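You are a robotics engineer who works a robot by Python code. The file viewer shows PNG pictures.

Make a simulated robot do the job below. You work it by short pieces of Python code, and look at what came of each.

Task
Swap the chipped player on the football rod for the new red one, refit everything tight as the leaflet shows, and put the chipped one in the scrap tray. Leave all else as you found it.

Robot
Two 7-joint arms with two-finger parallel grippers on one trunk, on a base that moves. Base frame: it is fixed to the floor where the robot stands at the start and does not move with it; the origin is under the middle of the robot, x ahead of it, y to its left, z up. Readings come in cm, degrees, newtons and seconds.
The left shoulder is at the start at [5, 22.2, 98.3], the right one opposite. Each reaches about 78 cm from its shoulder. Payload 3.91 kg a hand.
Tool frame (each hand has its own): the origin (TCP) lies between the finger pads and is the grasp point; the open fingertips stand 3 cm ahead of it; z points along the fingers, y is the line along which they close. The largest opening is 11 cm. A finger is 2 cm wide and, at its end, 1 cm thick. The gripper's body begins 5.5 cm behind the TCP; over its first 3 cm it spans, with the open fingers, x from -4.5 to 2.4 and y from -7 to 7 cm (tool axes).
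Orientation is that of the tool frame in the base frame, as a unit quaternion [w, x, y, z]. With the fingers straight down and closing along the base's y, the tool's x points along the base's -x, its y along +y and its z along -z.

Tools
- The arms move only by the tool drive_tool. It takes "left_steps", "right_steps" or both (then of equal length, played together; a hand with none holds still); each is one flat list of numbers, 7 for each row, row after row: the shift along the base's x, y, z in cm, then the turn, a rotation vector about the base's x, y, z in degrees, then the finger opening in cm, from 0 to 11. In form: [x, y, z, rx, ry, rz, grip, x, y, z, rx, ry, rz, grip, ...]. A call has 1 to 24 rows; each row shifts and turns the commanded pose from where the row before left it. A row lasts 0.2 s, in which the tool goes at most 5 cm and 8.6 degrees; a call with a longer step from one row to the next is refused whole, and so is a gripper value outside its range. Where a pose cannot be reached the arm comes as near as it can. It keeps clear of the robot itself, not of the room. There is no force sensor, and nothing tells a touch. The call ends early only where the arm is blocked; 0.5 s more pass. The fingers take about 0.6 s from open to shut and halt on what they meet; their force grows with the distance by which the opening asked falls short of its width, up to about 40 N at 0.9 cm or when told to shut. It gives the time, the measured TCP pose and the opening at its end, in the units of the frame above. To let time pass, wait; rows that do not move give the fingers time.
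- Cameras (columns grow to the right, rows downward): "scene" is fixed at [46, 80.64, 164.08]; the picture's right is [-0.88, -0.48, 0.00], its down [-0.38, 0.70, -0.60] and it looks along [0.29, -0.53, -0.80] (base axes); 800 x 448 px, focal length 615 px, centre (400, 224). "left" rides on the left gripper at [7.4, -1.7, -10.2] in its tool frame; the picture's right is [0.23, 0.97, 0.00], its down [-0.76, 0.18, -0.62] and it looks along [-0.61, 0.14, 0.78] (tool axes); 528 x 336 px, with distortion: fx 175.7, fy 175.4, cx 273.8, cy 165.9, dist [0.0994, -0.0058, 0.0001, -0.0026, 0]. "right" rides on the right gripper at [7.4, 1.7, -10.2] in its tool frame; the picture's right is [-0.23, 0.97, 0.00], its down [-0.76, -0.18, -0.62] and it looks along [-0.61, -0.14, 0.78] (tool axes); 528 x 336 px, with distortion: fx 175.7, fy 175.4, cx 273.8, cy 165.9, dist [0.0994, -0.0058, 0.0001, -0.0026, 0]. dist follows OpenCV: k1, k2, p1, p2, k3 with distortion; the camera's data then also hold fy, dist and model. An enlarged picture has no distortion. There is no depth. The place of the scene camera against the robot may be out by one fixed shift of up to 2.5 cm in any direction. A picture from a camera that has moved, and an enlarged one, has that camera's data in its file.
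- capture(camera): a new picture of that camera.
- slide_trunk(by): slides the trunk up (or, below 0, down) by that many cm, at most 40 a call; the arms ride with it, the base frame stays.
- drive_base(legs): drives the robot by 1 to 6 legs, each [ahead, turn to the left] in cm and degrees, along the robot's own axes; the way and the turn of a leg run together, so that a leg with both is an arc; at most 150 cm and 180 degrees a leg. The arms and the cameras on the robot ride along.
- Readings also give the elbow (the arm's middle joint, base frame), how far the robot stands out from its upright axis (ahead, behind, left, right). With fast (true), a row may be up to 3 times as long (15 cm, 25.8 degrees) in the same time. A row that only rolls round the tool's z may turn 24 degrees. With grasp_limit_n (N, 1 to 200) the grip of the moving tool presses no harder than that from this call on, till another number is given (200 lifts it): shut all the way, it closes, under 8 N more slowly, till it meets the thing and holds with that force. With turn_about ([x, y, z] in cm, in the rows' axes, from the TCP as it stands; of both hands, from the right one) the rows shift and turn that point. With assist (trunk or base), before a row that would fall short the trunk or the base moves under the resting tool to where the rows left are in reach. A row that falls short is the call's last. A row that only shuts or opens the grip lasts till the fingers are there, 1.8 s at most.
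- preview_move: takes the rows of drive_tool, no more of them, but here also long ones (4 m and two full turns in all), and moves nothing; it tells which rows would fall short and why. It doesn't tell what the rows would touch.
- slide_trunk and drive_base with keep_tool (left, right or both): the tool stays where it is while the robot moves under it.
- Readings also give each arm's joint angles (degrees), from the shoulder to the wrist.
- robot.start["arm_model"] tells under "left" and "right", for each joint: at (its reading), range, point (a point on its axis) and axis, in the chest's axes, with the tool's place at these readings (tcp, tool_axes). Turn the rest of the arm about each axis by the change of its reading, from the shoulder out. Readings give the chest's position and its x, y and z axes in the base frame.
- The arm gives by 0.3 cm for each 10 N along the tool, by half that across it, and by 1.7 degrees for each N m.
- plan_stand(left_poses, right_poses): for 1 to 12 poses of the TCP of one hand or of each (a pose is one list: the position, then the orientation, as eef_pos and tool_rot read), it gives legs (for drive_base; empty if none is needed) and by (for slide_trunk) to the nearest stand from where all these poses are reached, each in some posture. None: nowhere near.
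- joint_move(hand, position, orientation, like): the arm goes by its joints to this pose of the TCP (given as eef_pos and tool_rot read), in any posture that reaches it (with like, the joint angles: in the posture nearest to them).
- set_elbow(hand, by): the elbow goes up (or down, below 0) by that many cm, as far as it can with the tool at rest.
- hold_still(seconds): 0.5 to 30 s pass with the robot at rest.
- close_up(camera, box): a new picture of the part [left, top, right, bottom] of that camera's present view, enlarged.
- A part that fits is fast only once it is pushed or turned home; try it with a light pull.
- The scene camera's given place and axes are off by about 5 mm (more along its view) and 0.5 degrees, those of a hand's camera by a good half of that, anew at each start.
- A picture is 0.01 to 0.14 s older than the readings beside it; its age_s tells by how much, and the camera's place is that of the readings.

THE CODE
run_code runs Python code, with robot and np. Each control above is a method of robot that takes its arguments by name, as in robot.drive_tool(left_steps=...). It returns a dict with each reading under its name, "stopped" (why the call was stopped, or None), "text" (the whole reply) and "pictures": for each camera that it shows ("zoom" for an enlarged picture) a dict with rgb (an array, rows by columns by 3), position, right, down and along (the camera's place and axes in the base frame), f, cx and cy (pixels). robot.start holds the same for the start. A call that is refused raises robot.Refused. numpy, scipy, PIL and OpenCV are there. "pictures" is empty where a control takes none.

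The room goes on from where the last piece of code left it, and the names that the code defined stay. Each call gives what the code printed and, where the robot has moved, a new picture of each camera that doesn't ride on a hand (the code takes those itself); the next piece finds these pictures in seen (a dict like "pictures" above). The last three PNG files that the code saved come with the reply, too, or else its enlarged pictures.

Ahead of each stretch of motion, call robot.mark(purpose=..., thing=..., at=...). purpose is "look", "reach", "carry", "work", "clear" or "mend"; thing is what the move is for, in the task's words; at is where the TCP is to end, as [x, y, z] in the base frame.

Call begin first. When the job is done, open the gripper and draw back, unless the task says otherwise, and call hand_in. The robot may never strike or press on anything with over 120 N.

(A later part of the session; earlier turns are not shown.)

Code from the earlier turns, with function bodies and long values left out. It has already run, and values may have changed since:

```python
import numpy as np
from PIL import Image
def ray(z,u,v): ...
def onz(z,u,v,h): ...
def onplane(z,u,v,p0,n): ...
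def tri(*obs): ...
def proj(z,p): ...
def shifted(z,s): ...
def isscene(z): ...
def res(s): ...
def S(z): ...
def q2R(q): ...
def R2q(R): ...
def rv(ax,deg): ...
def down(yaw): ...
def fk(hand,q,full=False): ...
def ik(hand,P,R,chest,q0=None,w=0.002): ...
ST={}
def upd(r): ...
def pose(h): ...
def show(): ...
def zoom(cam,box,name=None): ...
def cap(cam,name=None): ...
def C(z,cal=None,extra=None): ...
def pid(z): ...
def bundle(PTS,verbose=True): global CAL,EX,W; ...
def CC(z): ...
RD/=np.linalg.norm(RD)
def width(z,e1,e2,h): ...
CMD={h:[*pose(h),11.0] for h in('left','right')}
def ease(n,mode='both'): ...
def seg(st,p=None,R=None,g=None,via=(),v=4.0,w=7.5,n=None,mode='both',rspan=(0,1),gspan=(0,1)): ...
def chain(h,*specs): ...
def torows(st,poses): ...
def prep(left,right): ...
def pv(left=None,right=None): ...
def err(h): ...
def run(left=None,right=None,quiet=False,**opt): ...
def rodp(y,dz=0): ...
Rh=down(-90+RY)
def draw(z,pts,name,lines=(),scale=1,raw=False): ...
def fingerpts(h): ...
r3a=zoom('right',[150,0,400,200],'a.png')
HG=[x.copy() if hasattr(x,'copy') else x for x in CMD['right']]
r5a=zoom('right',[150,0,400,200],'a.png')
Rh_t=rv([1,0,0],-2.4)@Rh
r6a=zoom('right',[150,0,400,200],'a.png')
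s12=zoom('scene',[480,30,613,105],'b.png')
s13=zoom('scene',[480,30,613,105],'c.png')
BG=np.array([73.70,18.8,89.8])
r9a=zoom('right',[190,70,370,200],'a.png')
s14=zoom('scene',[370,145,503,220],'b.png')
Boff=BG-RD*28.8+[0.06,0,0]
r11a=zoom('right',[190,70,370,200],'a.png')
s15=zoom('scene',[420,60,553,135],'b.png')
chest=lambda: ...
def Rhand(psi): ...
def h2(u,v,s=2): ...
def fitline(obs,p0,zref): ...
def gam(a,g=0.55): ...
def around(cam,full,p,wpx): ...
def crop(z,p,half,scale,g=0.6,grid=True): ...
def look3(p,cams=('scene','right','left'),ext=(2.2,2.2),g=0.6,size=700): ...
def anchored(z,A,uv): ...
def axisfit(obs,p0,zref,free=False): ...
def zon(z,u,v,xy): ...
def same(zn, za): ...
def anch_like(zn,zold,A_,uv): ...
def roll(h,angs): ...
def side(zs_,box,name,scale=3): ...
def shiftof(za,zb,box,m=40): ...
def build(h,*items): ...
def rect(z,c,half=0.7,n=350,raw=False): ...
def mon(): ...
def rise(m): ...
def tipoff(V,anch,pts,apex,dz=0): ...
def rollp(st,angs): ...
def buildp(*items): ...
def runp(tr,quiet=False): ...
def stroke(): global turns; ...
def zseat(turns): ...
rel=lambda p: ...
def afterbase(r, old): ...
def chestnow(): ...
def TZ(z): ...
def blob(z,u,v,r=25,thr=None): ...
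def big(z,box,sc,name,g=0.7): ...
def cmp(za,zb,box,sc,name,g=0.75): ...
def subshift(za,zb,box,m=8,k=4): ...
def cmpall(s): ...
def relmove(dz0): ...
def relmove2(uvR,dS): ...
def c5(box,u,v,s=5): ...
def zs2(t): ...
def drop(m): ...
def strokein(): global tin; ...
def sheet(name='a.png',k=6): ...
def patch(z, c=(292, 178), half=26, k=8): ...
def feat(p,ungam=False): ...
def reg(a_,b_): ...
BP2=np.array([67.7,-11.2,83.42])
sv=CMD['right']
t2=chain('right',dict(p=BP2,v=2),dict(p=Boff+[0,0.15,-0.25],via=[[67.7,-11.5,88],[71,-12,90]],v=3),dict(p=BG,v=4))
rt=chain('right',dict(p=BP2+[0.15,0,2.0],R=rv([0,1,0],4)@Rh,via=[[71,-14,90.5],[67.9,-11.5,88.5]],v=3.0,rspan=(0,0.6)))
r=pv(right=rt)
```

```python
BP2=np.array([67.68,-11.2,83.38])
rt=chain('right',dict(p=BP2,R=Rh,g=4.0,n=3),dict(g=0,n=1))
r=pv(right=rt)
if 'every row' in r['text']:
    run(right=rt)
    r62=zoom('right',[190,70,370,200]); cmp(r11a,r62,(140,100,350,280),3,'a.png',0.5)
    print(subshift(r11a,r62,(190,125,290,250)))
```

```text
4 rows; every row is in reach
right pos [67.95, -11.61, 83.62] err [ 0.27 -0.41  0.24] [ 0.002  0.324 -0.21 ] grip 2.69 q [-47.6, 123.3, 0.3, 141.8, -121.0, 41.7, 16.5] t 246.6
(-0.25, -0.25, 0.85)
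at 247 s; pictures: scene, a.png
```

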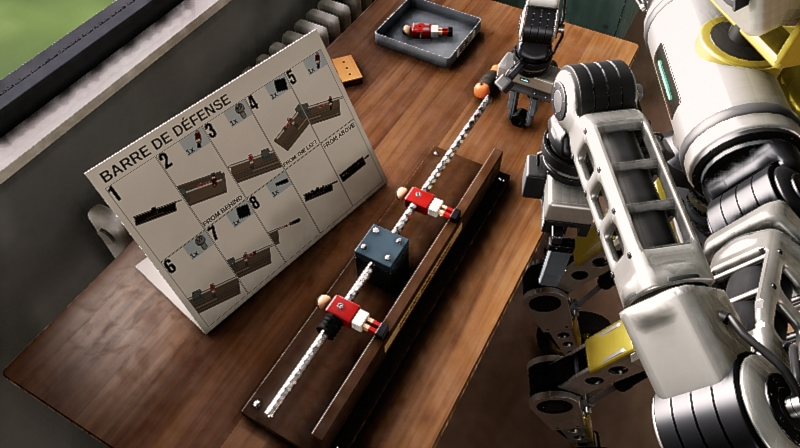

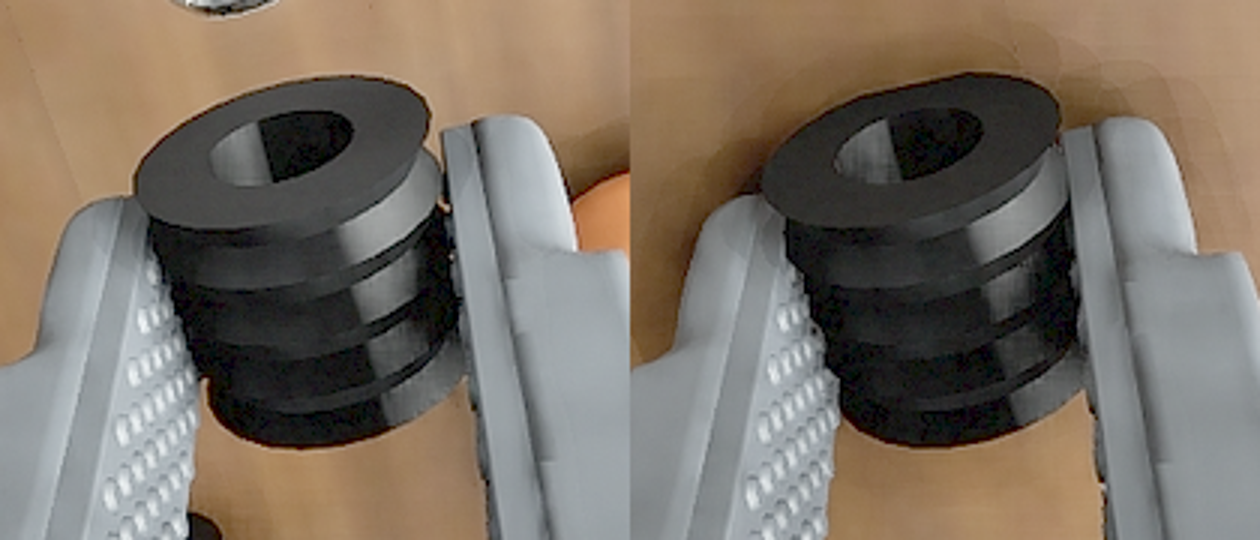

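```python
Bin=np.array([73.35,-9.85,89.45])
robot.mark(purpose='carry',thing='rubber bumper (onto the rod)',at=[73.85,18.85,89.6])
rt=chain('right',dict(p=Bin+[0,-1.2,0],via=[[68.3,-11.3,85.3],[72,-12,88.5]],v=2.4),dict(p=Bin,n=2,mode='lin'))
sv=CMD['right']; CMD['right']=rt[-1]; t2=chain('right',dict(p=Bin+RD*29,v=2.5)); CMD['right']=sv
r=pv(right=rt+t2)
if 'every row' in r['text']:
    run(right=rt)
    r63=zoom('right',[190,70,370,200]); s63=zoom('scene',[420,60,553,135])
    cmp(r11a,r63,(140,40,350,260),3,'a.png',0.5); cmp(s15,s63,(370,120,520,270),4,'b.png',0.5)
    print('rod in hand cam',subshift(r11a,r63,(175,50,255,115),15),'bumper',subshift(r11a,r63,(190,125,290,250)),'scene bumper',subshift(s15,s63,(398,148,482,212),12))
```

```text
21 rows; right hand would fall short: row 16, 17, 18, 19, 20, 21 (row 16: joint 1, 2 at its end (1 is at the shoulder); short by 1.3 cm and 0.0 degrees; another posture of the arm reaches the last pose; with assist the robot looks for a place from which the rows are in reach)
at 247 s; pictures: scene
```

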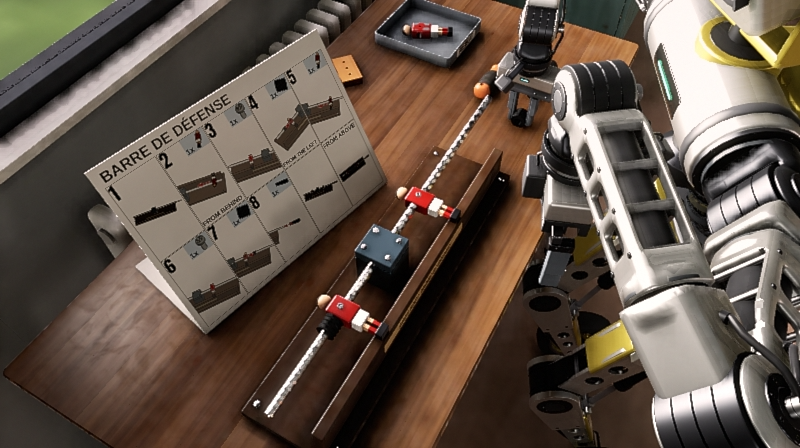

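```python
ch=chestnow(); Rc=rv([0,0,1],ch[1])
for pa,pb in [([70,-14,92],[73.4,-14,94]),([72,-18,98],[73.4,-14,96])]:
    qa,e1=ik('right',pa,Rh,ch,ST['right_joint angles']); qb,e2=ik('right',pb,Rh,ch,[110,80,-110,138,-85,85,-10]); print(np.round(qa),np.round(qb),round(e1,2),round(e2,2))
    for t in np.linspace(0,1,7):
        P_,R_=fk('right',qa+(qb-qa)*t); print('  ',Rc@P_+ch[0],(Rc@R_)[:,2])
for y in(3,19):
    for yaw in(90,): print('left',y,yaw,*[np.round(x,1) for x in ik('left',[73.8,y,89.6],down(yaw),ch,ST['left_joint angles'])])
sv=CMD['right']; CMD['right']=rt[-1]; t2=chain('right',dict(p=Bin+RD*14,v=3),dict(p=Bin+RD*14+[0,0,6],v=4),dict(p=[68,-26.7,88],via=[[73,-10,96]],v=5),dict(p=[68,-26.7,83.4],v=5)); CMD['right']=sv
pv(right=rt[1::2]+t2)
```

```text
[-12. 130. -19. 144. -89.  40. -14.] [ 107.   95. -112.  138.  -95.   88.  -21.] 0.27 0.0
   [ 70.223 -14.013  91.955] [-0.005  0.    -1.   ]
   [ 71.493 -17.288  93.268] [ 0.049 -0.002 -0.999]
   [ 71.571 -18.604  93.345] [ 0.053  0.031 -0.998]
   [ 71.44  -18.11   92.825] [ 0.031  0.077 -0.997]
   [ 71.597 -16.54   92.476] [ 0.001  0.103 -0.995]
   [ 72.225 -14.881  92.792] [-0.016  0.081 -0.997]
   [ 73.4 -14.   94. ] [-0. -0. -1.]
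[ 14. 132. -32. 140. -69.  52. -39.] [ 109.   95. -109.  138.  -91.   91.  -21.] 0.0 0.0
   [ 72.    -17.998  97.999] [ 0. -0. -1.]
   [ 71.45  -19.33   97.592] [-0.001  0.059 -0.998]
   [ 70.946 -19.144  96.561] [-0.019  0.118 -0.993]
   [ 70.81  -17.89   95.537] [-0.043  0.155 -0.987]
   [ 71.15  -16.212  94.961] [-0.059  0.152 -0.987]
   [ 72.005 -14.749  95.069] [-0.05   0.1   -0.994]
   [ 73.4 -14.   96. ] [-0. -0. -1.]
left 3 90 [  93.7  -22.1 -107.5   69.   -79.7   73.7  -25.8] 0.0
left 19 90 [  92.     5.9 -104.8   87.8  -87.4   75.5  -33.5] 0.0
22 rows; every row is in reach
at 247 s; pictures: scene
```

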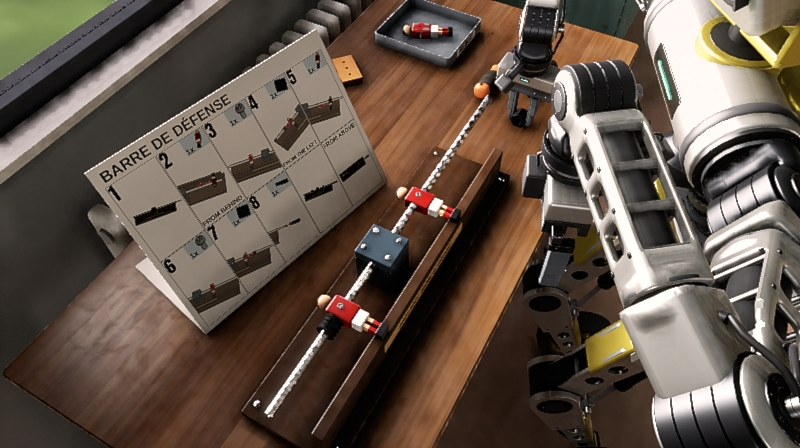

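```python
rt=chain('right',dict(p=[73,-15,92],via=[[68.5,-11.6,85.5],[72,-13.5,88.5]],v=3))
r=pv(right=rt)
if 'every row' in r['text']:
    run(right=rt)
    tgt=np.array([73.55,-13.5,91.5])
    r=upd(robot.joint_move(hand='right',position=tgt.tolist(),orientation=R2q(Rh),like=[107,90,-112,136,-92,86,-20])); show()
    CMD['right']=[tgt.copy(),Rh.copy(),0]; print(err('right'))
    r63=zoom('right',[190,70,370,200]); print('bumper',subshift(r11a,r63,(190,125,290,250)))
```

```text
5 rows; every row is in reach
right pos [73.12, -15.44, 92.09] err [ 0.12 -0.44  0.09] [ 0.002  0.324 -0.21 ] grip 2.69 q [-12.8, 131.0, -20.2, 137.7, -81.3, 38.5, -24.0] t 248.1
left [50.11, 34.87, 110.43] [-0.001, -0.171, 0.985, 0.001] grip 10.75 q [121.1, 61.9, -86.4, 135.6, -57.1, 100.5, -107.9] elb [31.53, 55.98, 122.89]
right [73.62, -13.48, 91.47] [-0.001, 0.711, 0.704, -0.002] grip 2.69 q [66.4, 92.7, -77.4, 137.3, -97.4, 81.9, -19.3] elb [61.99, -39.54, 114.93]
t 252.5 base [34.85, 5.21, 25.0] chest [34.95, 5.31, 114.66]
(array([ 0.07,  0.02, -0.03]), array([-0.08 ,  0.243,  0.033]))
bumper (-0.5, 0.0, 0.9)
at 253 s; pictures: scene, 518_zoom.png
```

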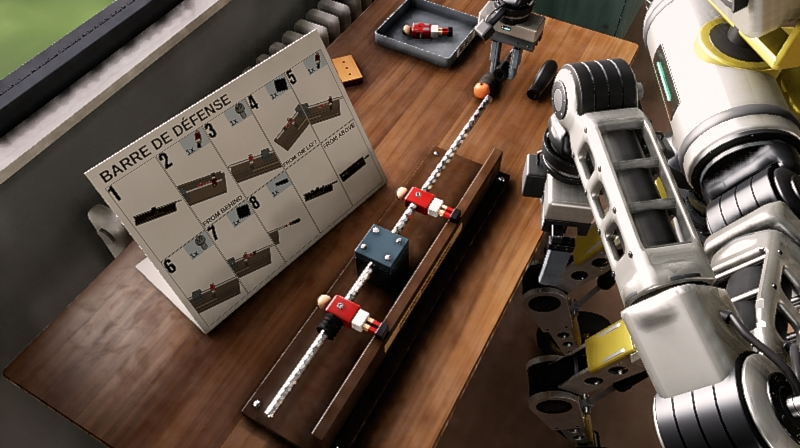

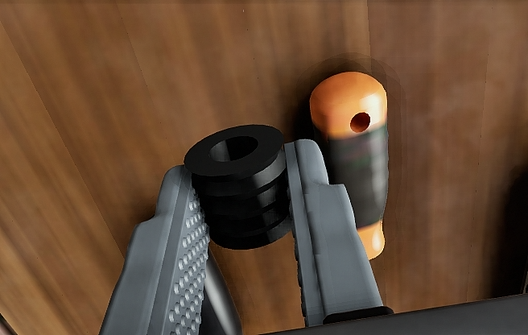

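```python
Bin=np.array([73.5,-10.15,89.65])
rt=chain('right',dict(p=Bin,via=[[73.5,-12.5,89.65]],v=1.5))
sv=CMD['right']; CMD['right']=rt[-1]; t2=chain('right',dict(p=Bin+RD*29,v=2.5)); CMD['right']=sv
r=pv(right=rt+t2)
if 'every row' in r['text']:
    run(right=rt)
    r63=zoom('right',[190,70,370,200]); s63=zoom('scene',[420,60,553,135])
    cmp(r11a,r63,(140,40,350,260),3,'a.png',0.5); cmp(s15,s63,(370,120,520,270),4,'b.png',0.5)
    print('rod in hand cam',subshift(r11a,r63,(175,50,255,115),15),'bumper',subshift(r11a,r63,(190,125,290,250)),'scene bumper',subshift(s15,s63,(398,148,482,212),12))
```

```text
18 rows; every row is in reach
right pos [73.46, -10.19, 89.57] err [-0.04 -0.04 -0.08] [-0.08   0.243  0.033] grip 2.69 q [62.3, 84.0, -77.7, 136.0, -103.0, 81.6, -11.9] t 253.8
rod in hand cam (1.0, -1.25, 0.92) bumper (-0.25, -0.25, 0.93) scene bumper (3.0, 0.25, 0.94)
at 254 s; pictures: scene, a.png, b.png
```

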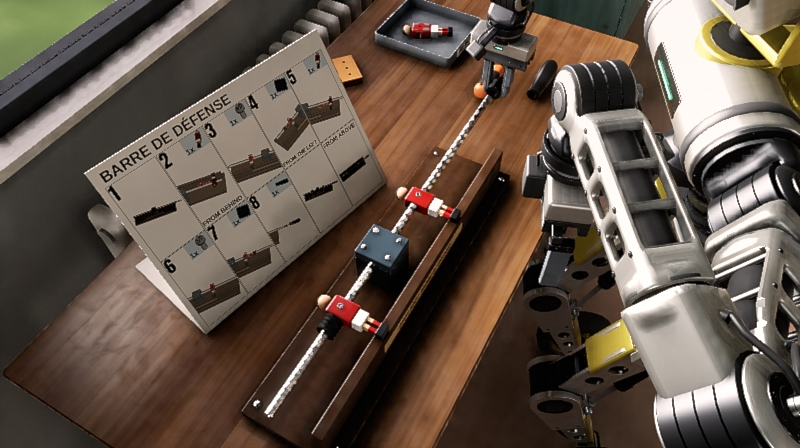

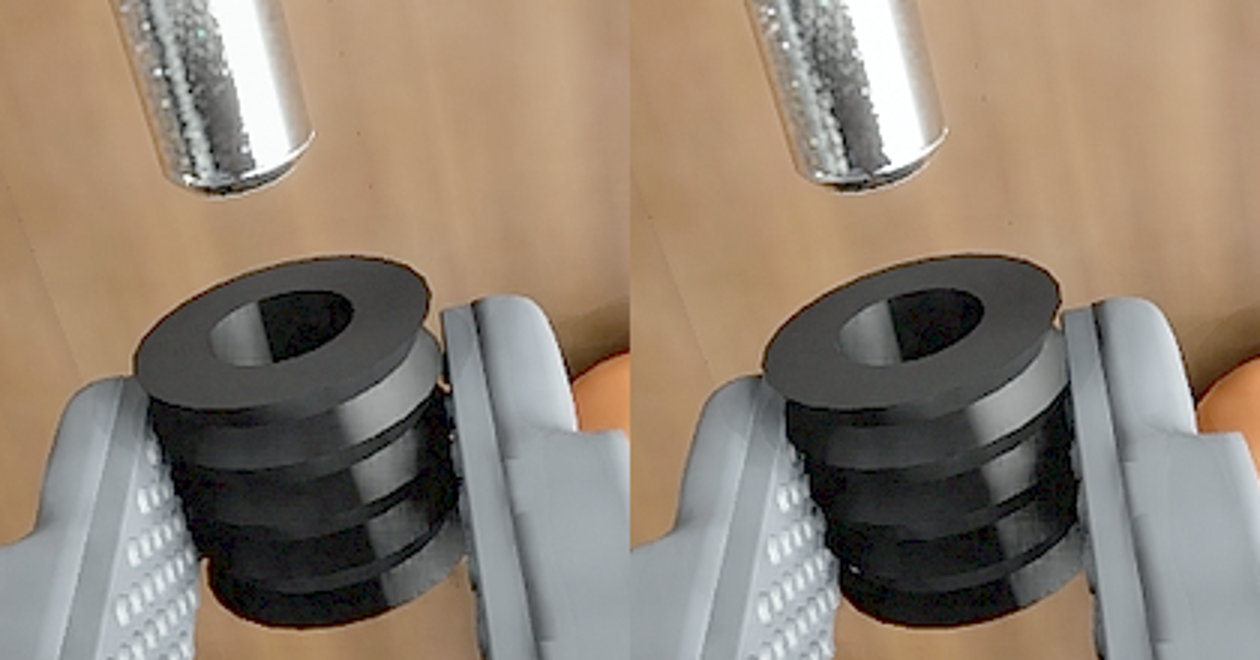

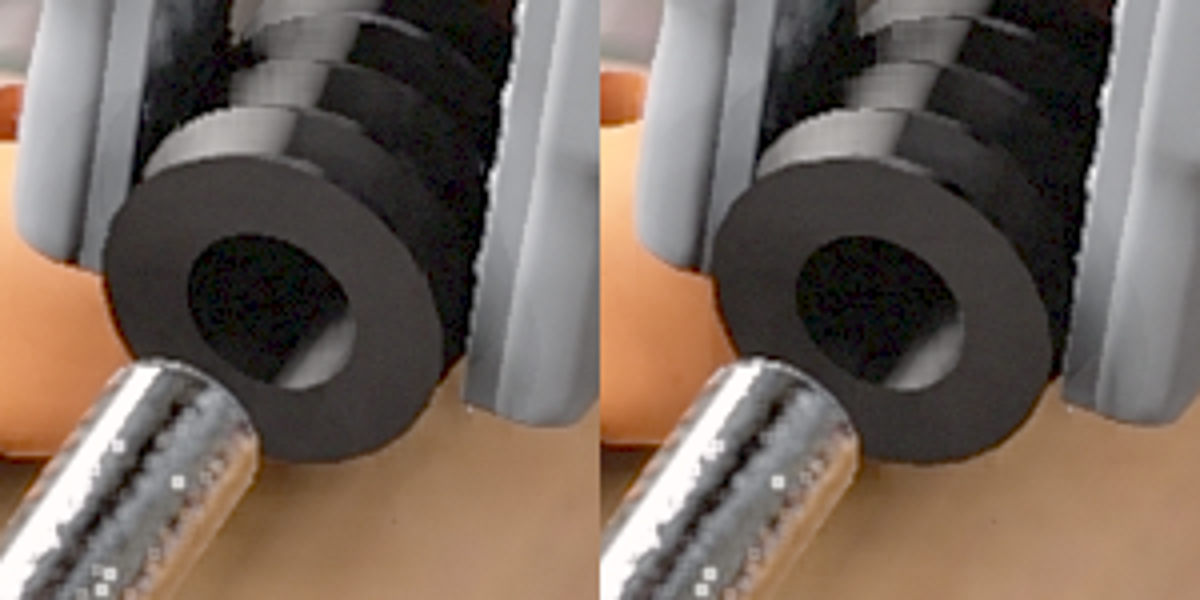

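```python
Bin2=Bin+[0.05,0,0]
robot.mark(purpose='work',thing='rubber bumper (slide on)',at=[73.85,18.85,89.6])
run(right=chain('right',dict(p=Bin2+RD*0.8,n=1),dict(p=Bin2+RD*4,v=0.7,mode='lin')))
r64=zoom('right',[190,70,370,200],'a.png'); sh=subshift(r11a,r64,(195,175,290,250)); print(sh)
if abs(sh[0])<2 and abs(sh[1])<2 and abs(err('right')[0][1])<0.3:
    run(right=chain('right',dict(p=[73.86,18.1,89.68],v=2.0)))
    r65=zoom('right',[190,70,370,200]); s65=zoom('scene',[370,145,503,220])
    cmp(r9a,r65,(90,0,390,280),2,'b.png',0.6); cmp(s14,s65,(200,150,450,400),3,'c.png',0.5)
```

```text
right pos [73.65, -6.08, 89.7] err [0.058 0.07  0.05 ] [-0.08   0.243  0.033] grip 2.69 q [63.2, 74.3, -76.8, 134.2, -103.9, 85.9, -5.0] t 255.4
(-0.25, 0.0, 0.92)
right pos [73.85, 18.1, 89.75] err [-0.01  0.    0.07] [-0.001 -0.162 -0.048] grip 2.69 q [71.9, 23.1, -81.3, 101.2, -106.2, 94.5, 11.5] t 258.6
at 259 s; pictures: scene, a.png, b.png, c.png
```

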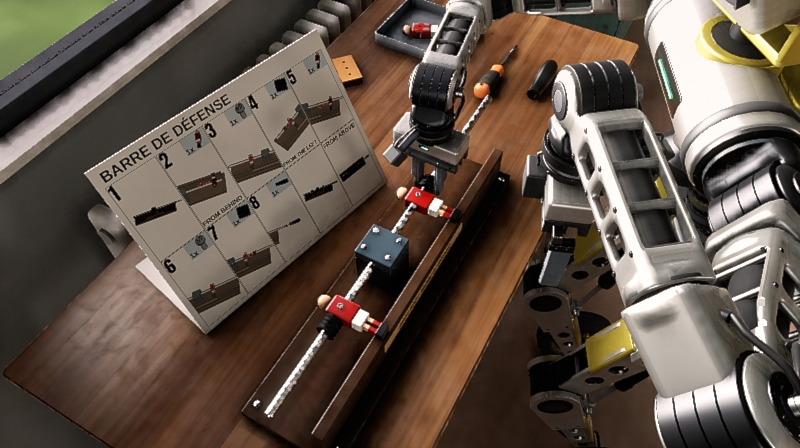

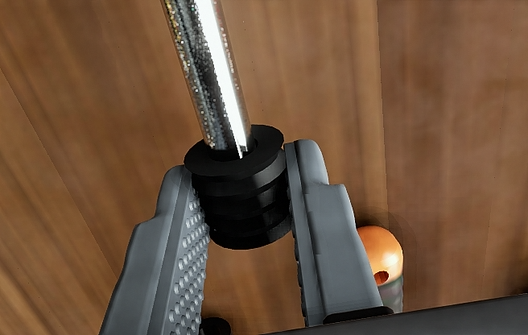

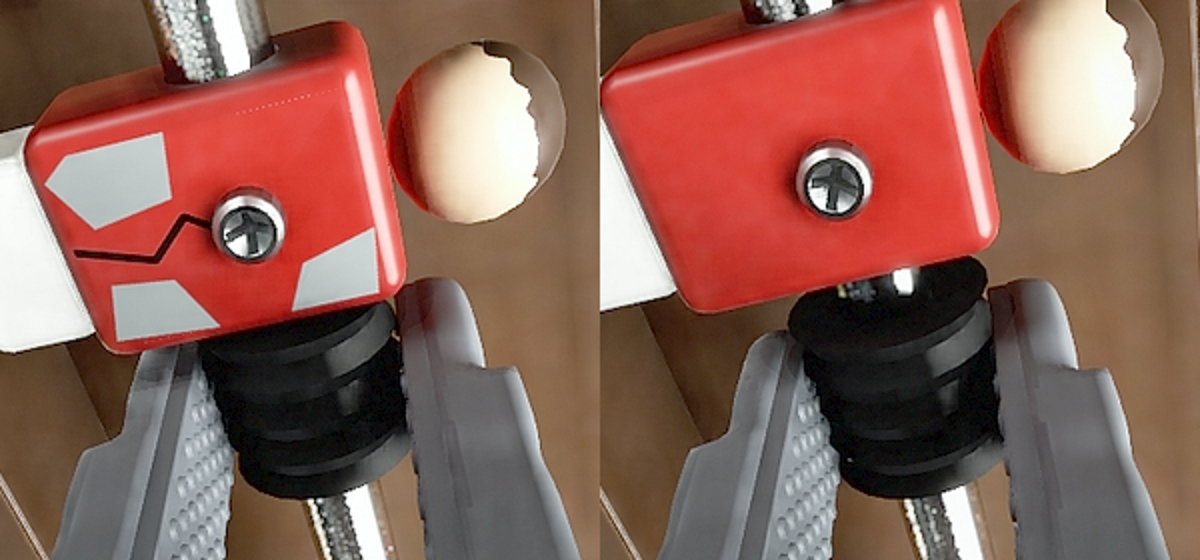

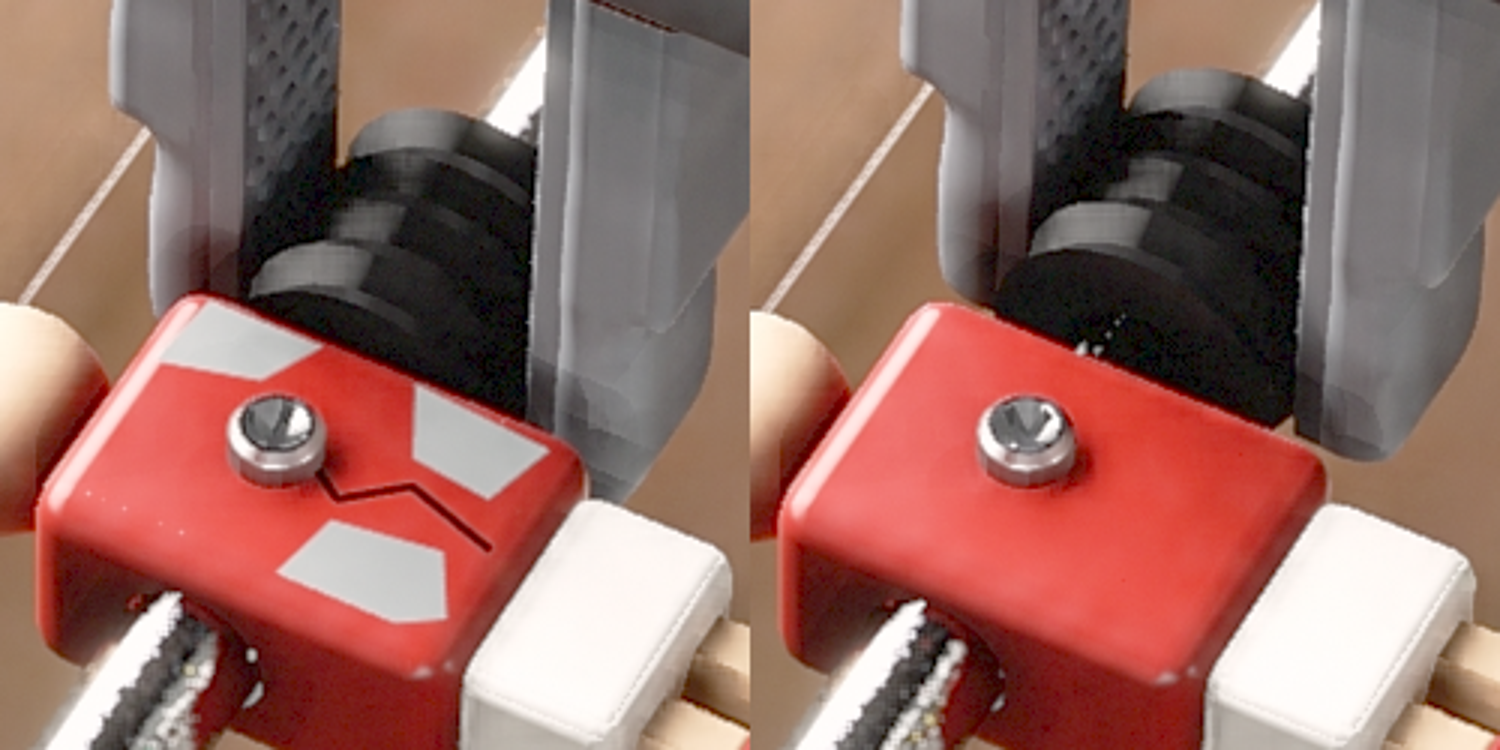

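```python
run(right=chain('right',dict(p=CMD['right'][0]+RD*0.78,n=3,mode='lin')))
r66=zoom('right',[190,70,370,200]); s66=zoom('scene',[370,145,503,220])
cmp(r9a,r66,(90,0,390,280),2,'b.png',0.6); cmp(s14,s66,(200,150,450,400),3,'c.png',0.5)
print('bumper',subshift(s14,s66,(305,182,372,250)),'player vs orig',subshift(s14,s66,(205,315,250,370)),'player vs before',subshift(s65,s66,(205,315,250,370)),'in hand',subshift(r65,r66,(195,195,290,250)))
```

```text
right pos [73.93, 18.83, 89.66] err [ 0.062 -0.05  -0.02 ] [-0.162  0.001  0.114] grip 2.69 q [72.1, 21.9, -81.4, 99.6, -106.1, 94.5, 11.3] t 259.4
bumper (-2.0, 3.0, 0.97) player vs orig (-2.5, 3.0, 0.99) player vs before (0.0, 0.0, 1.0) in hand (0.0, 0.0, 1.0)
at 259 s; pictures: scene, b.png, c.png
```

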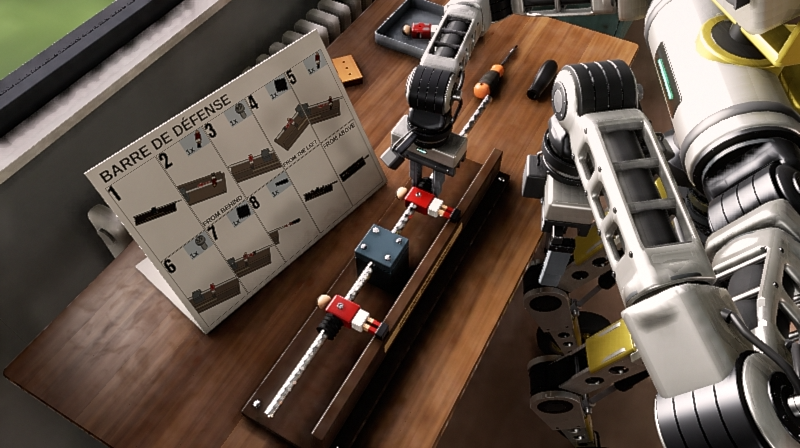

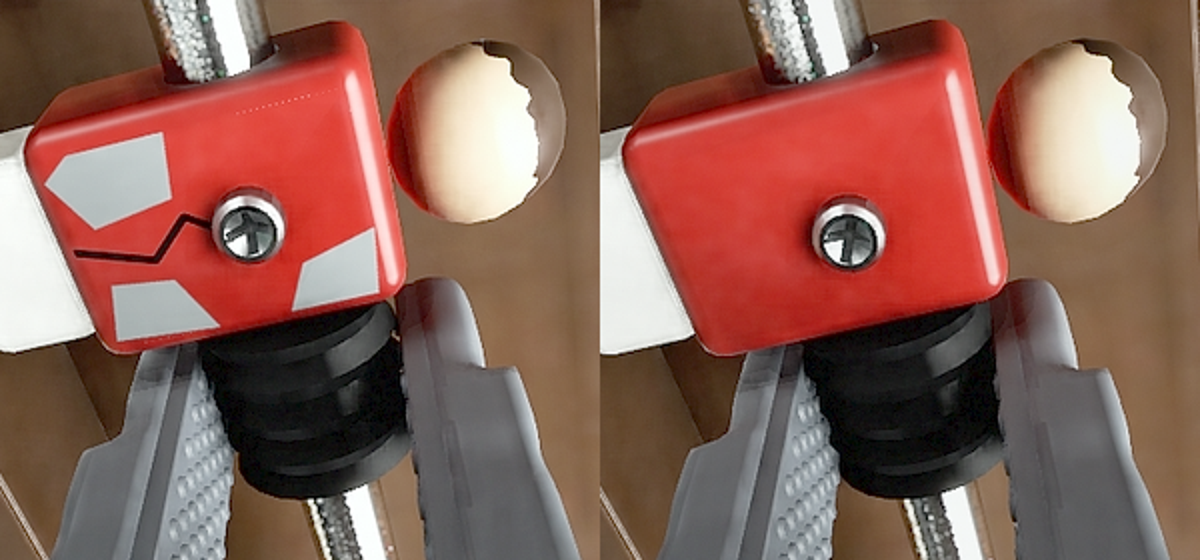

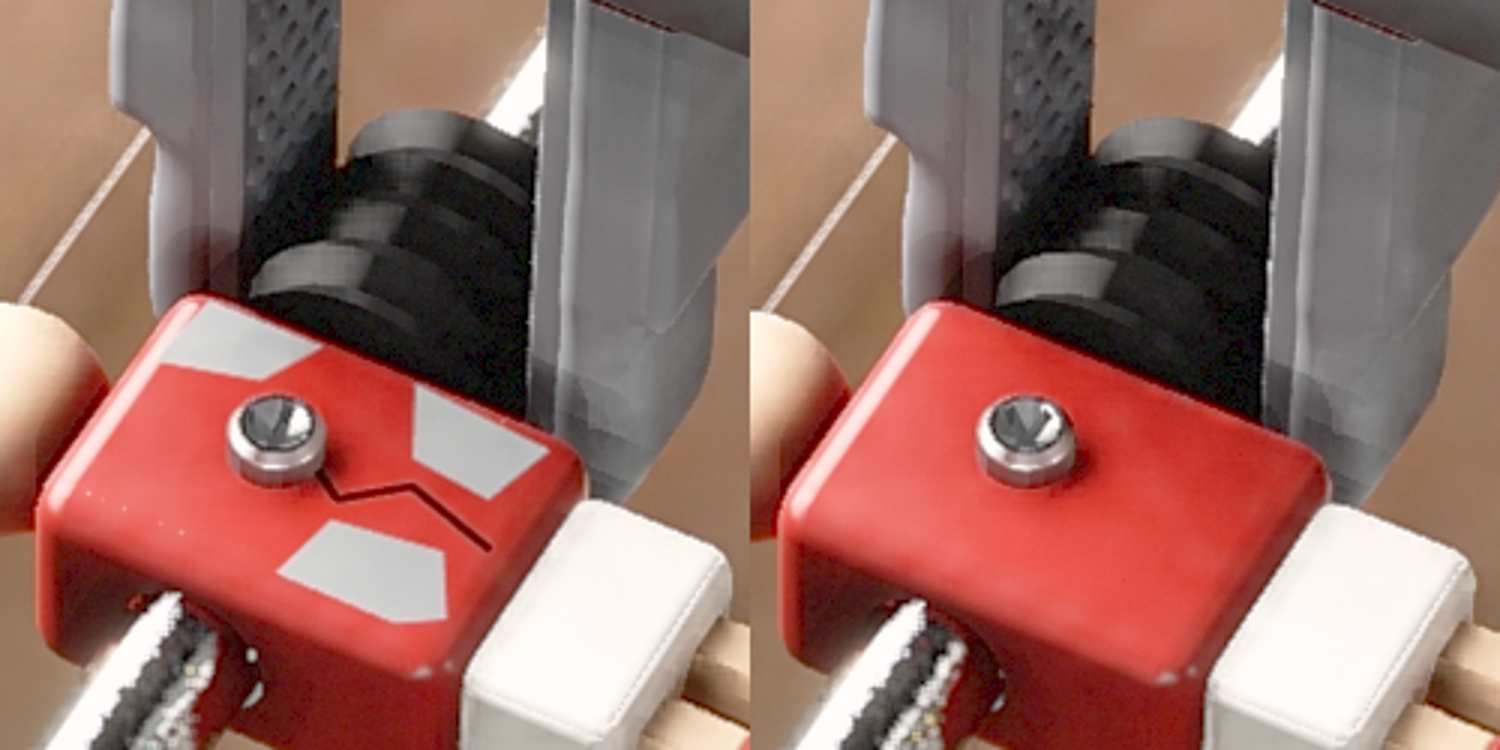

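```python
c0=CMD['right'][0].copy()
run(right=chain('right',dict(p=c0+RD*0.25,n=2,mode='lin')))
r67=zoom('right',[190,70,370,200]); s67=zoom('scene',[370,145,503,220])
print('bumper',subshift(s66,s67,(305,182,372,250)),'player',subshift(s66,s67,(205,315,250,370)),'foot',subshift(s66,s67,(475,372,555,438)),'in hand',subshift(r66,r67,(195,195,290,250)),'player in hand cam',subshift(r66,r67,(100,30,290,150)))
cmp(r66,r67,(90,0,390,280),2,'b.png',0.6)
```

```text
right pos [73.89, 18.85, 89.6] err [ 0.019 -0.28  -0.08 ] [-0.244 -0.08   0.114] grip 2.69 q [72.2, 21.5, -81.4, 99.3, -106.1, 94.7, 11.3] t 260.0
bumper (-1.0, 1.5, 1.0) player (0.0, 0.0, 1.0) foot (0.0, 0.0, 1.0) in hand (0.0, 0.0, 1.0) player in hand cam (0.75, 2.25, 0.99)
at 260 s; pictures: scene, b.png
```

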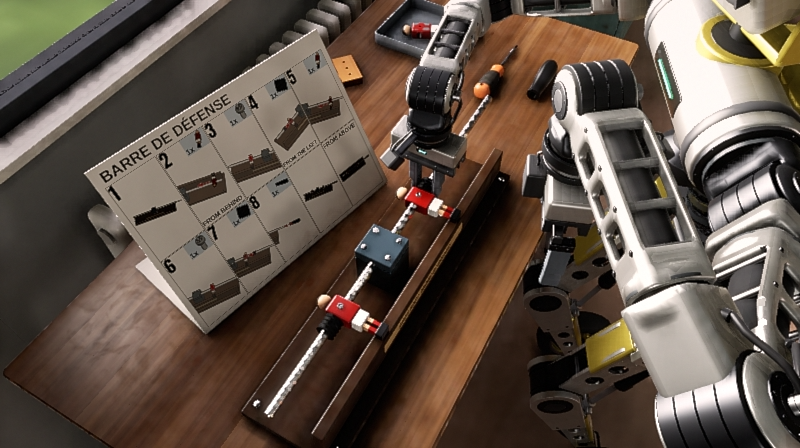

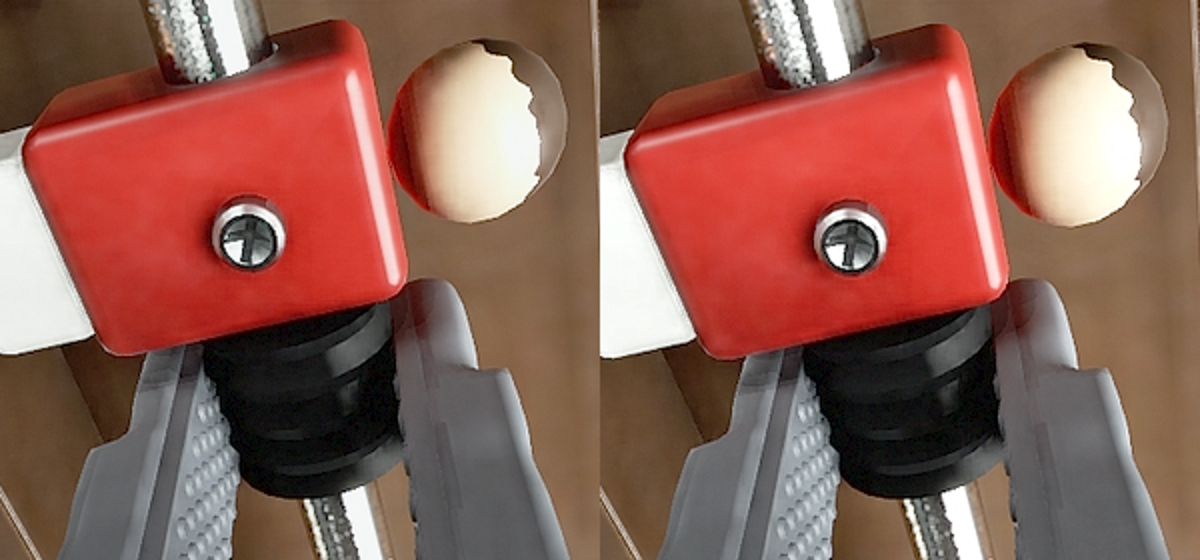

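```python
robot.mark(purpose='clear',thing='rubber bumper (fitted)',at=(c0+[0,0,5]).tolist())
tr=chain('right',dict(p=c0,n=1))
run(right=tr)
s68=zoom('scene',[370,145,503,220]); print('bumper',subshift(s14,s68,(305,182,372,250)))
CMD['right'][2]=2.5
run(right=chain('right',dict(g=3.4,n=2,mode='lin'),dict(g=5.0,n=1)))
s69=zoom('scene',[370,145,503,220]); print('bumper',subshift(s14,s69,(315,182,372,250)),'player',subshift(s14,s69,(205,315,250,370)))
r69=zoom('right',[190,70,370,200]); cmp(r9a,r69,(90,0,390,280),2,'b.png',0.6)
mouth=onz(CC(s13),321,386,81.42); end=onz(CC(s13),430,210,81.72); print(mouth,end,onz(CC(s12),306,377,81.42))
```

```text
right pos [73.89, 18.84, 89.6] err [ 0.022 -0.04  -0.08 ] [-0.082 -0.243  0.114] grip 2.69 q [72.2, 21.8, -81.4, 99.6, -106.2, 94.5, 11.4] t 260.5
bumper (-3.0, 4.75, 0.97)
right pos [73.92, 18.85, 89.61] err [ 0.052 -0.03  -0.07 ] [-0.081 -0.081  0.114] grip 4.96 q [72.2, 21.8, -81.4, 99.6, -106.3, 94.5, 11.4] t 261.4
bumper (-2.5, 4.75, 0.91) player (-2.5, 3.0, 0.99)
[ 68.12  -19.127  81.42 ] [ 68.018 -29.63   81.72 ] [ 68.751 -19.321  81.42 ]
at 261 s; pictures: scene, b.png
```

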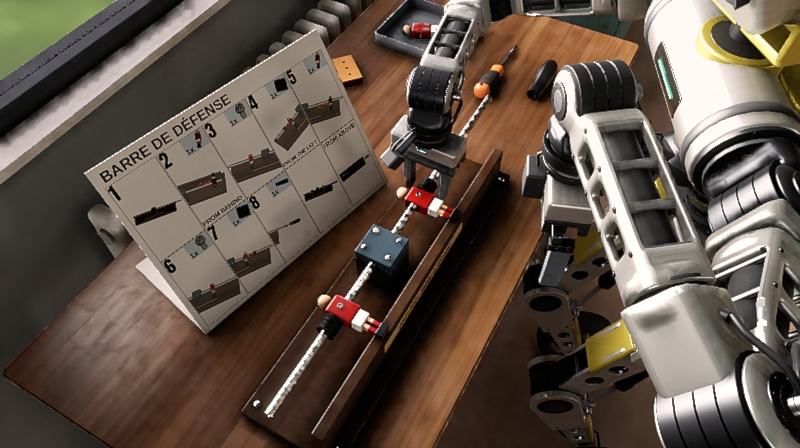

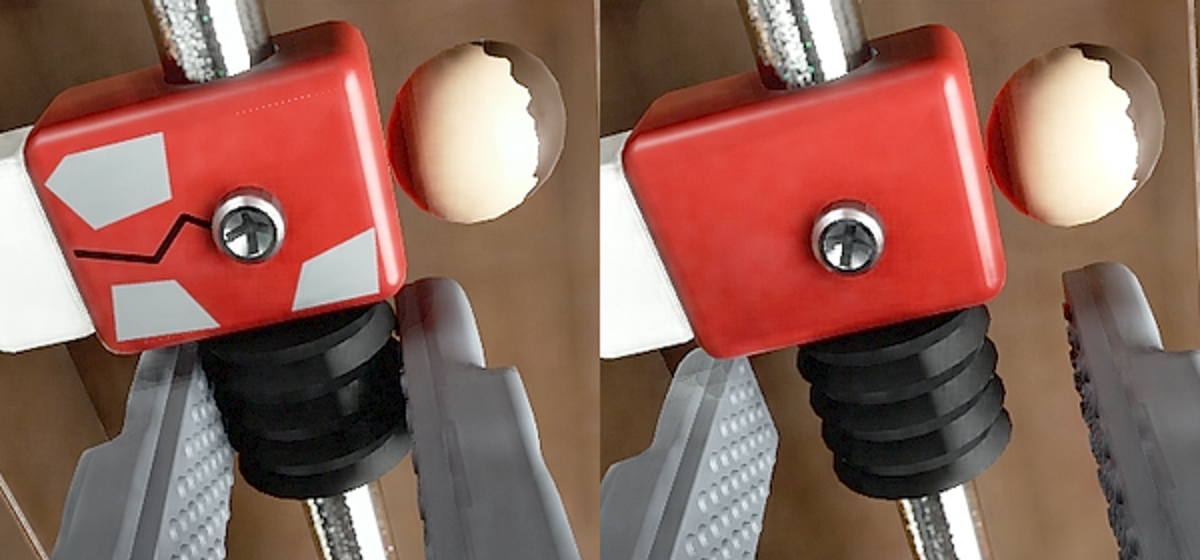

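```python
HP2=np.array([68.05,-27.05,83.5])
robot.mark(purpose='reach',thing='rod handle',at=HP2.tolist())
c0=CMD['right'][0].copy()
rt=chain('right',dict(p=c0+[0,-0.8,3.2],n=2,mode='in'),dict(p=HP2+[0,0,4.2],R=Rh_t,g=5.6,via=[c0+[0,-5,7],[77,-17,95],[69,-26,92]],v=4.5,mode='out'))
for p in rt: print(p[0])
r=pv(right=rt)
if 'every row' in r['text']:
    run(right=rt)
    r70=zoom('right',[150,0,400,200],'a.png'); s70=zoom('scene',[480,30,613,105],'b.png')
```

```text
[73.868 18.48  91.28 ]
[73.868 18.08  92.88 ]
[74.049 14.033 94.266]
[74.216  9.737 94.733]
[74.287  5.414 94.892]
[74.243  1.088 94.858]
[74.065 -3.231 94.67 ]
[73.732 -7.532 94.338]
[ 73.213 -11.799  93.851]
[ 72.465 -16.006  93.177]
[ 71.422 -20.096  92.238]
[ 69.988 -23.922  90.837]
[ 68.579 -26.397  89.008]
[ 68.05 -27.05  87.7 ]
14 rows; every row is in reach
right pos [68.03, -27.22, 87.63] err [-0.02 -0.17 -0.07] [0.131 0.014 0.113] grip 5.6 q [58.6, 121.5, -93.4, 137.4, -104.2, 59.4, -44.7] t 264.6
at 265 s; pictures: scene, a.png, b.png
```

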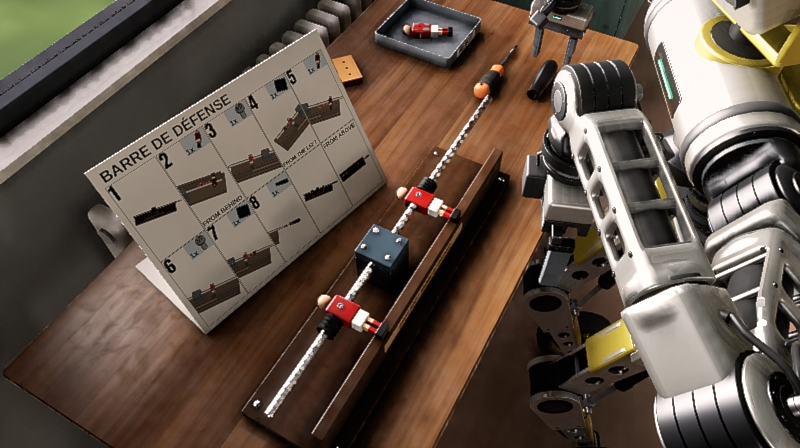

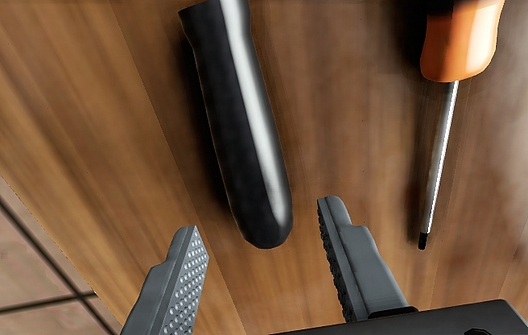

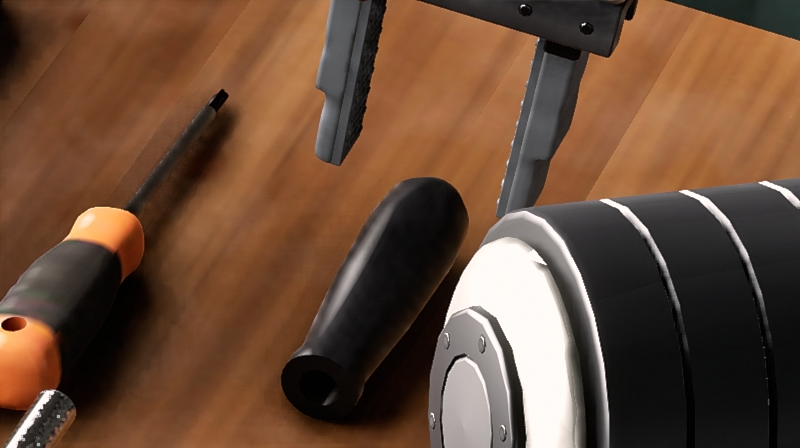

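```python
import inspect
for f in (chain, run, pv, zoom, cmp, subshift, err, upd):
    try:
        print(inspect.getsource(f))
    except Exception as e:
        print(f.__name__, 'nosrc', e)
print(CMD['right']); show()
r71=zoom('right',[150,0,400,200],'r71')
s71=zoom('scene',[380,40,620,175],'s71')
```

```text
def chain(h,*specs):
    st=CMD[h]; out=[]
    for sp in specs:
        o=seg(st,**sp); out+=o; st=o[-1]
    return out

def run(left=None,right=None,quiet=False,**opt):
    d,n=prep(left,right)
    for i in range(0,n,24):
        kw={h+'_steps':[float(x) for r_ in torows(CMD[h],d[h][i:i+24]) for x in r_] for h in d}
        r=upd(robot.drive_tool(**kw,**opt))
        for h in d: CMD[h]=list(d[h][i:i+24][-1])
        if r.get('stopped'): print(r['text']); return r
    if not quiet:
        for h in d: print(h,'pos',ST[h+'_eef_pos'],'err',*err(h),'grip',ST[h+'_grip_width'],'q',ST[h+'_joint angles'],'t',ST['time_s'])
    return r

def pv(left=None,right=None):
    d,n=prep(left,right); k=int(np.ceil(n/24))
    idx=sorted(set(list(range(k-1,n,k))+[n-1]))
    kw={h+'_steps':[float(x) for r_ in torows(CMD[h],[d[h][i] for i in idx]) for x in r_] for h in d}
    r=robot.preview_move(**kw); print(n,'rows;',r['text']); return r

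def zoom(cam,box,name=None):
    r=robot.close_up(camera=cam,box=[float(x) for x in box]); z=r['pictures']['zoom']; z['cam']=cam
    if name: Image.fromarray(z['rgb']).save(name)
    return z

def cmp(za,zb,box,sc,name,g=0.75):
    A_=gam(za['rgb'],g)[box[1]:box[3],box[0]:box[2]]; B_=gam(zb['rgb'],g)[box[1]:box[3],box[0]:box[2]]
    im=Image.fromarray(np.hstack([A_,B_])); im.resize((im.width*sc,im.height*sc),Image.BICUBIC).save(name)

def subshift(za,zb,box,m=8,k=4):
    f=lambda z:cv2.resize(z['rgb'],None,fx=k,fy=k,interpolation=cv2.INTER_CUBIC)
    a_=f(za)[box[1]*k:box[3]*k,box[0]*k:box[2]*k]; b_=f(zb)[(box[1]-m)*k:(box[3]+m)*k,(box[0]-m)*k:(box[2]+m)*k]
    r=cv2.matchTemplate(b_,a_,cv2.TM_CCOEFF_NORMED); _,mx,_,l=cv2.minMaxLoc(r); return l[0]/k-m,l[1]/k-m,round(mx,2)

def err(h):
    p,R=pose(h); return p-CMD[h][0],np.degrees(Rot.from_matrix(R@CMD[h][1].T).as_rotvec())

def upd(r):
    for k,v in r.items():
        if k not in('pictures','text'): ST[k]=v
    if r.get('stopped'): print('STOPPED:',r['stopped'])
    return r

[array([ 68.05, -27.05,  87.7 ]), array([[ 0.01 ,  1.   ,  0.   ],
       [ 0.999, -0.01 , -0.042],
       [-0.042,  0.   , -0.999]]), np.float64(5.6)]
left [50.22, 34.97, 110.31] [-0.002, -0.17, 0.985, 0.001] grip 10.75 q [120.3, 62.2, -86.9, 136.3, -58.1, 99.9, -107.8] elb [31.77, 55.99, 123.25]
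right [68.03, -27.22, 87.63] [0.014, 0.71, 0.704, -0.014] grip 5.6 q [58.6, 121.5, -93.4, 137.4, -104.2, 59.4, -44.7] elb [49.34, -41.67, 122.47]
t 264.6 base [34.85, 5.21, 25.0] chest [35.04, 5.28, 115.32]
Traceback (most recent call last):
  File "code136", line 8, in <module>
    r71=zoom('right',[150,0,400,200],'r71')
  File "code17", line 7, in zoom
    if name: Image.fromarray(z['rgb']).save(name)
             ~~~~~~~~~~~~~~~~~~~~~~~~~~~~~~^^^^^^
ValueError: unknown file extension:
at 265 s; pictures: 550_zoom.png
```

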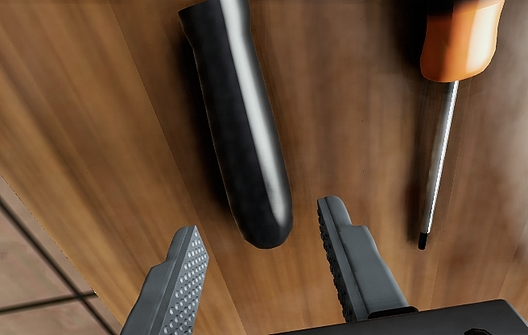

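```python
r71=zoom('right',[150,0,400,200],'r71.png')
s71=zoom('scene',[380,40,620,175],'s71.png')
Image.fromarray(np.hstack([r3a['rgb'],r5a['rgb'],r6a['rgb']])).save('refs.png')
print(r3a['rgb'].shape, r5a['position'], r6a['position'], r71['position'], HP2, HG)
```

```text
(335, 528, 3) [ 75.42 -10.05  99.75] [ 70.56 -19.54  93.63] [ 69.78 -19.49  97.73] [ 68.05 -27.05  83.5 ] [array([73.48, -7.25, 89.55]), array([[ 0.01,  1.  , -0.  ],
       [ 1.  , -0.01,  0.  ],
       [-0.  , -0.  , -1.  ]]), np.float64(0.0)]
at 265 s; pictures: r71.png, s71.png, refs.png
```

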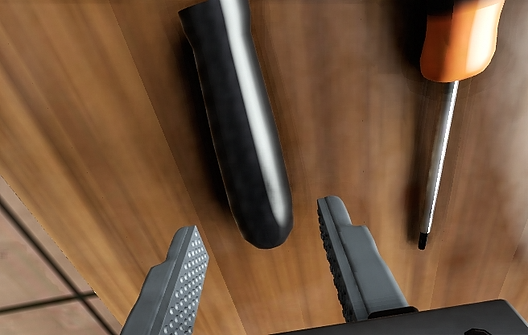

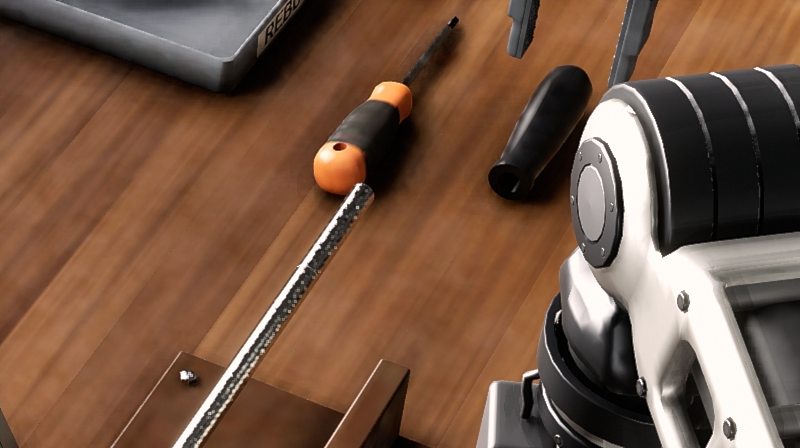

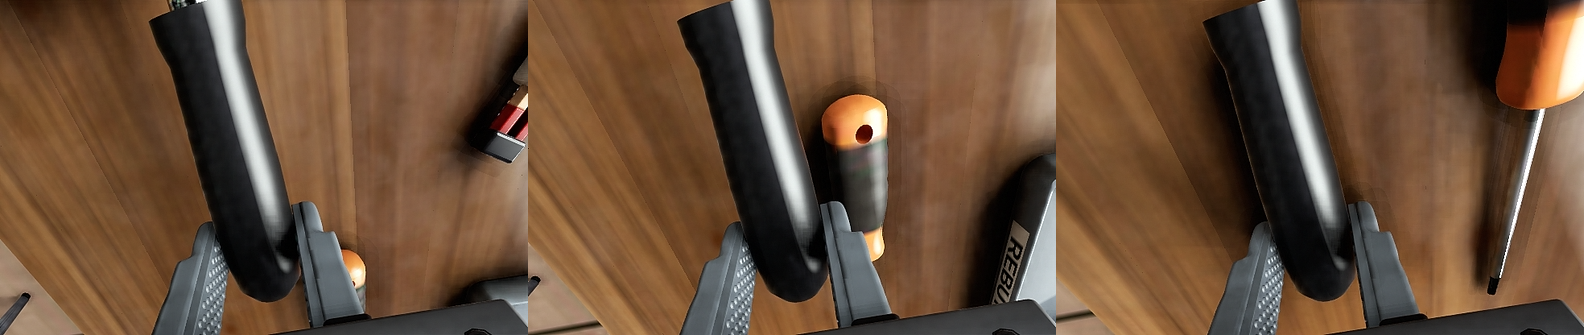

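```python
robot.mark(purpose='reach',thing='rod handle',at=[68.1,-27.05,83.5])
P=np.array([68.1,-26.95,83.52])
tr=chain('right',dict(p=P,R=Rh_t,g=5.6,n=4))
r=pv(right=tr)
if 'every row' in r['text']:
    r=run(right=tr)
    r72=zoom('right',[150,0,400,200],'r72.png')
    cmp(r72,r6a,[0,0,528,335],1,'c.png')
```

```text
4 rows; every row is in reach
right pos [67.99, -26.95, 83.67] err [-0.11  0.    0.15] [0.051 0.096 0.112] grip 5.6 q [56.9, 115.4, -99.7, 134.1, -111.7, 54.0, -39.2] t 265.8
at 266 s; pictures: scene, r72.png, c.png
```

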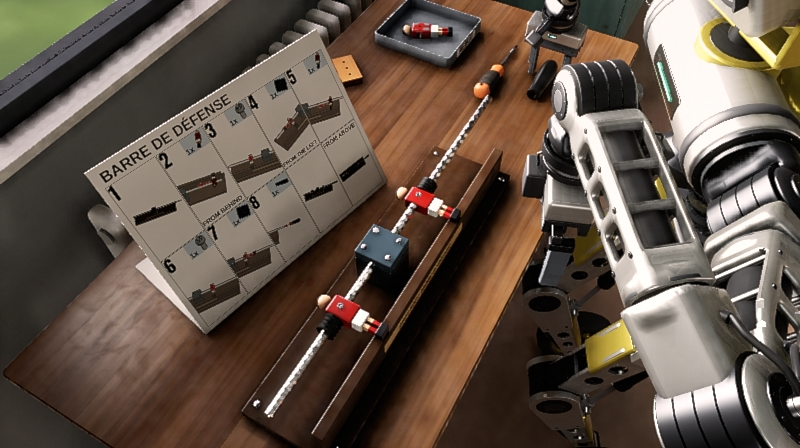

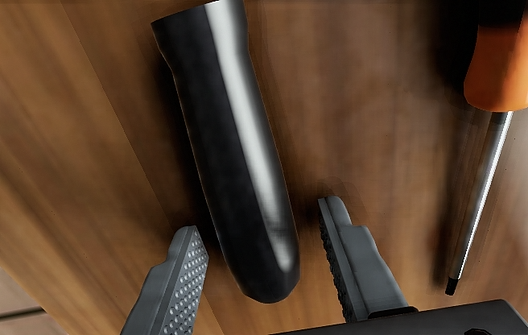

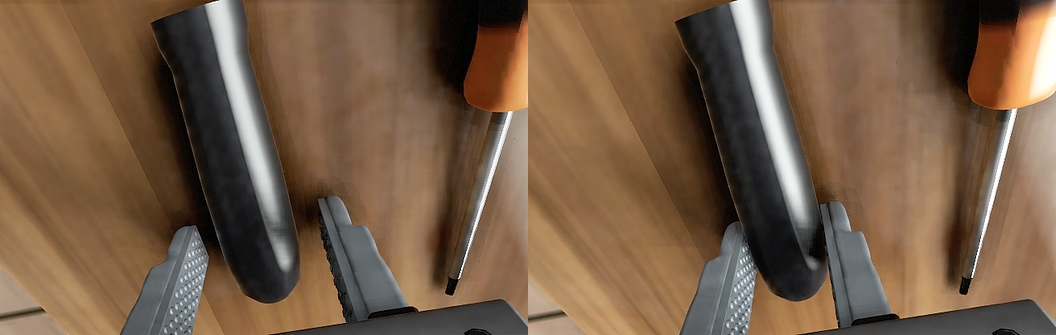

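```python
tr=chain('right',dict(p=CMD['right'][0]+np.array([0.05,0,-0.15]),g=4.0,n=2),dict(g=2.9,n=2),dict(g=0,n=2))
r=run(right=tr)
r73=zoom('right',[150,0,400,200],'r73.png')
cmp(r73,r5a,[0,0,528,335],1,'c.png')
for ref in (r3a,r5a,r6a):
    print(subshift(ref,r73,[145,12,200,80]),subshift(ref,r73,[230,250,300,310]))
```

```text
right pos [68.2, -26.99, 83.25] err [ 0.05 -0.04 -0.12] [-0.03   0.174 -0.052] grip 3.22 q [56.9, 114.9, -100.0, 133.7, -112.0, 53.8, -38.9] t 267.5
(-8.0, 7.0, 0.53) (0.25, 5.25, 0.92)
(-8.0, 7.25, 0.54) (0.25, 5.0, 0.97)
(-1.5, 4.0, 0.97) (0.75, 6.0, 0.99)
at 268 s; pictures: scene, r73.png, c.png
```

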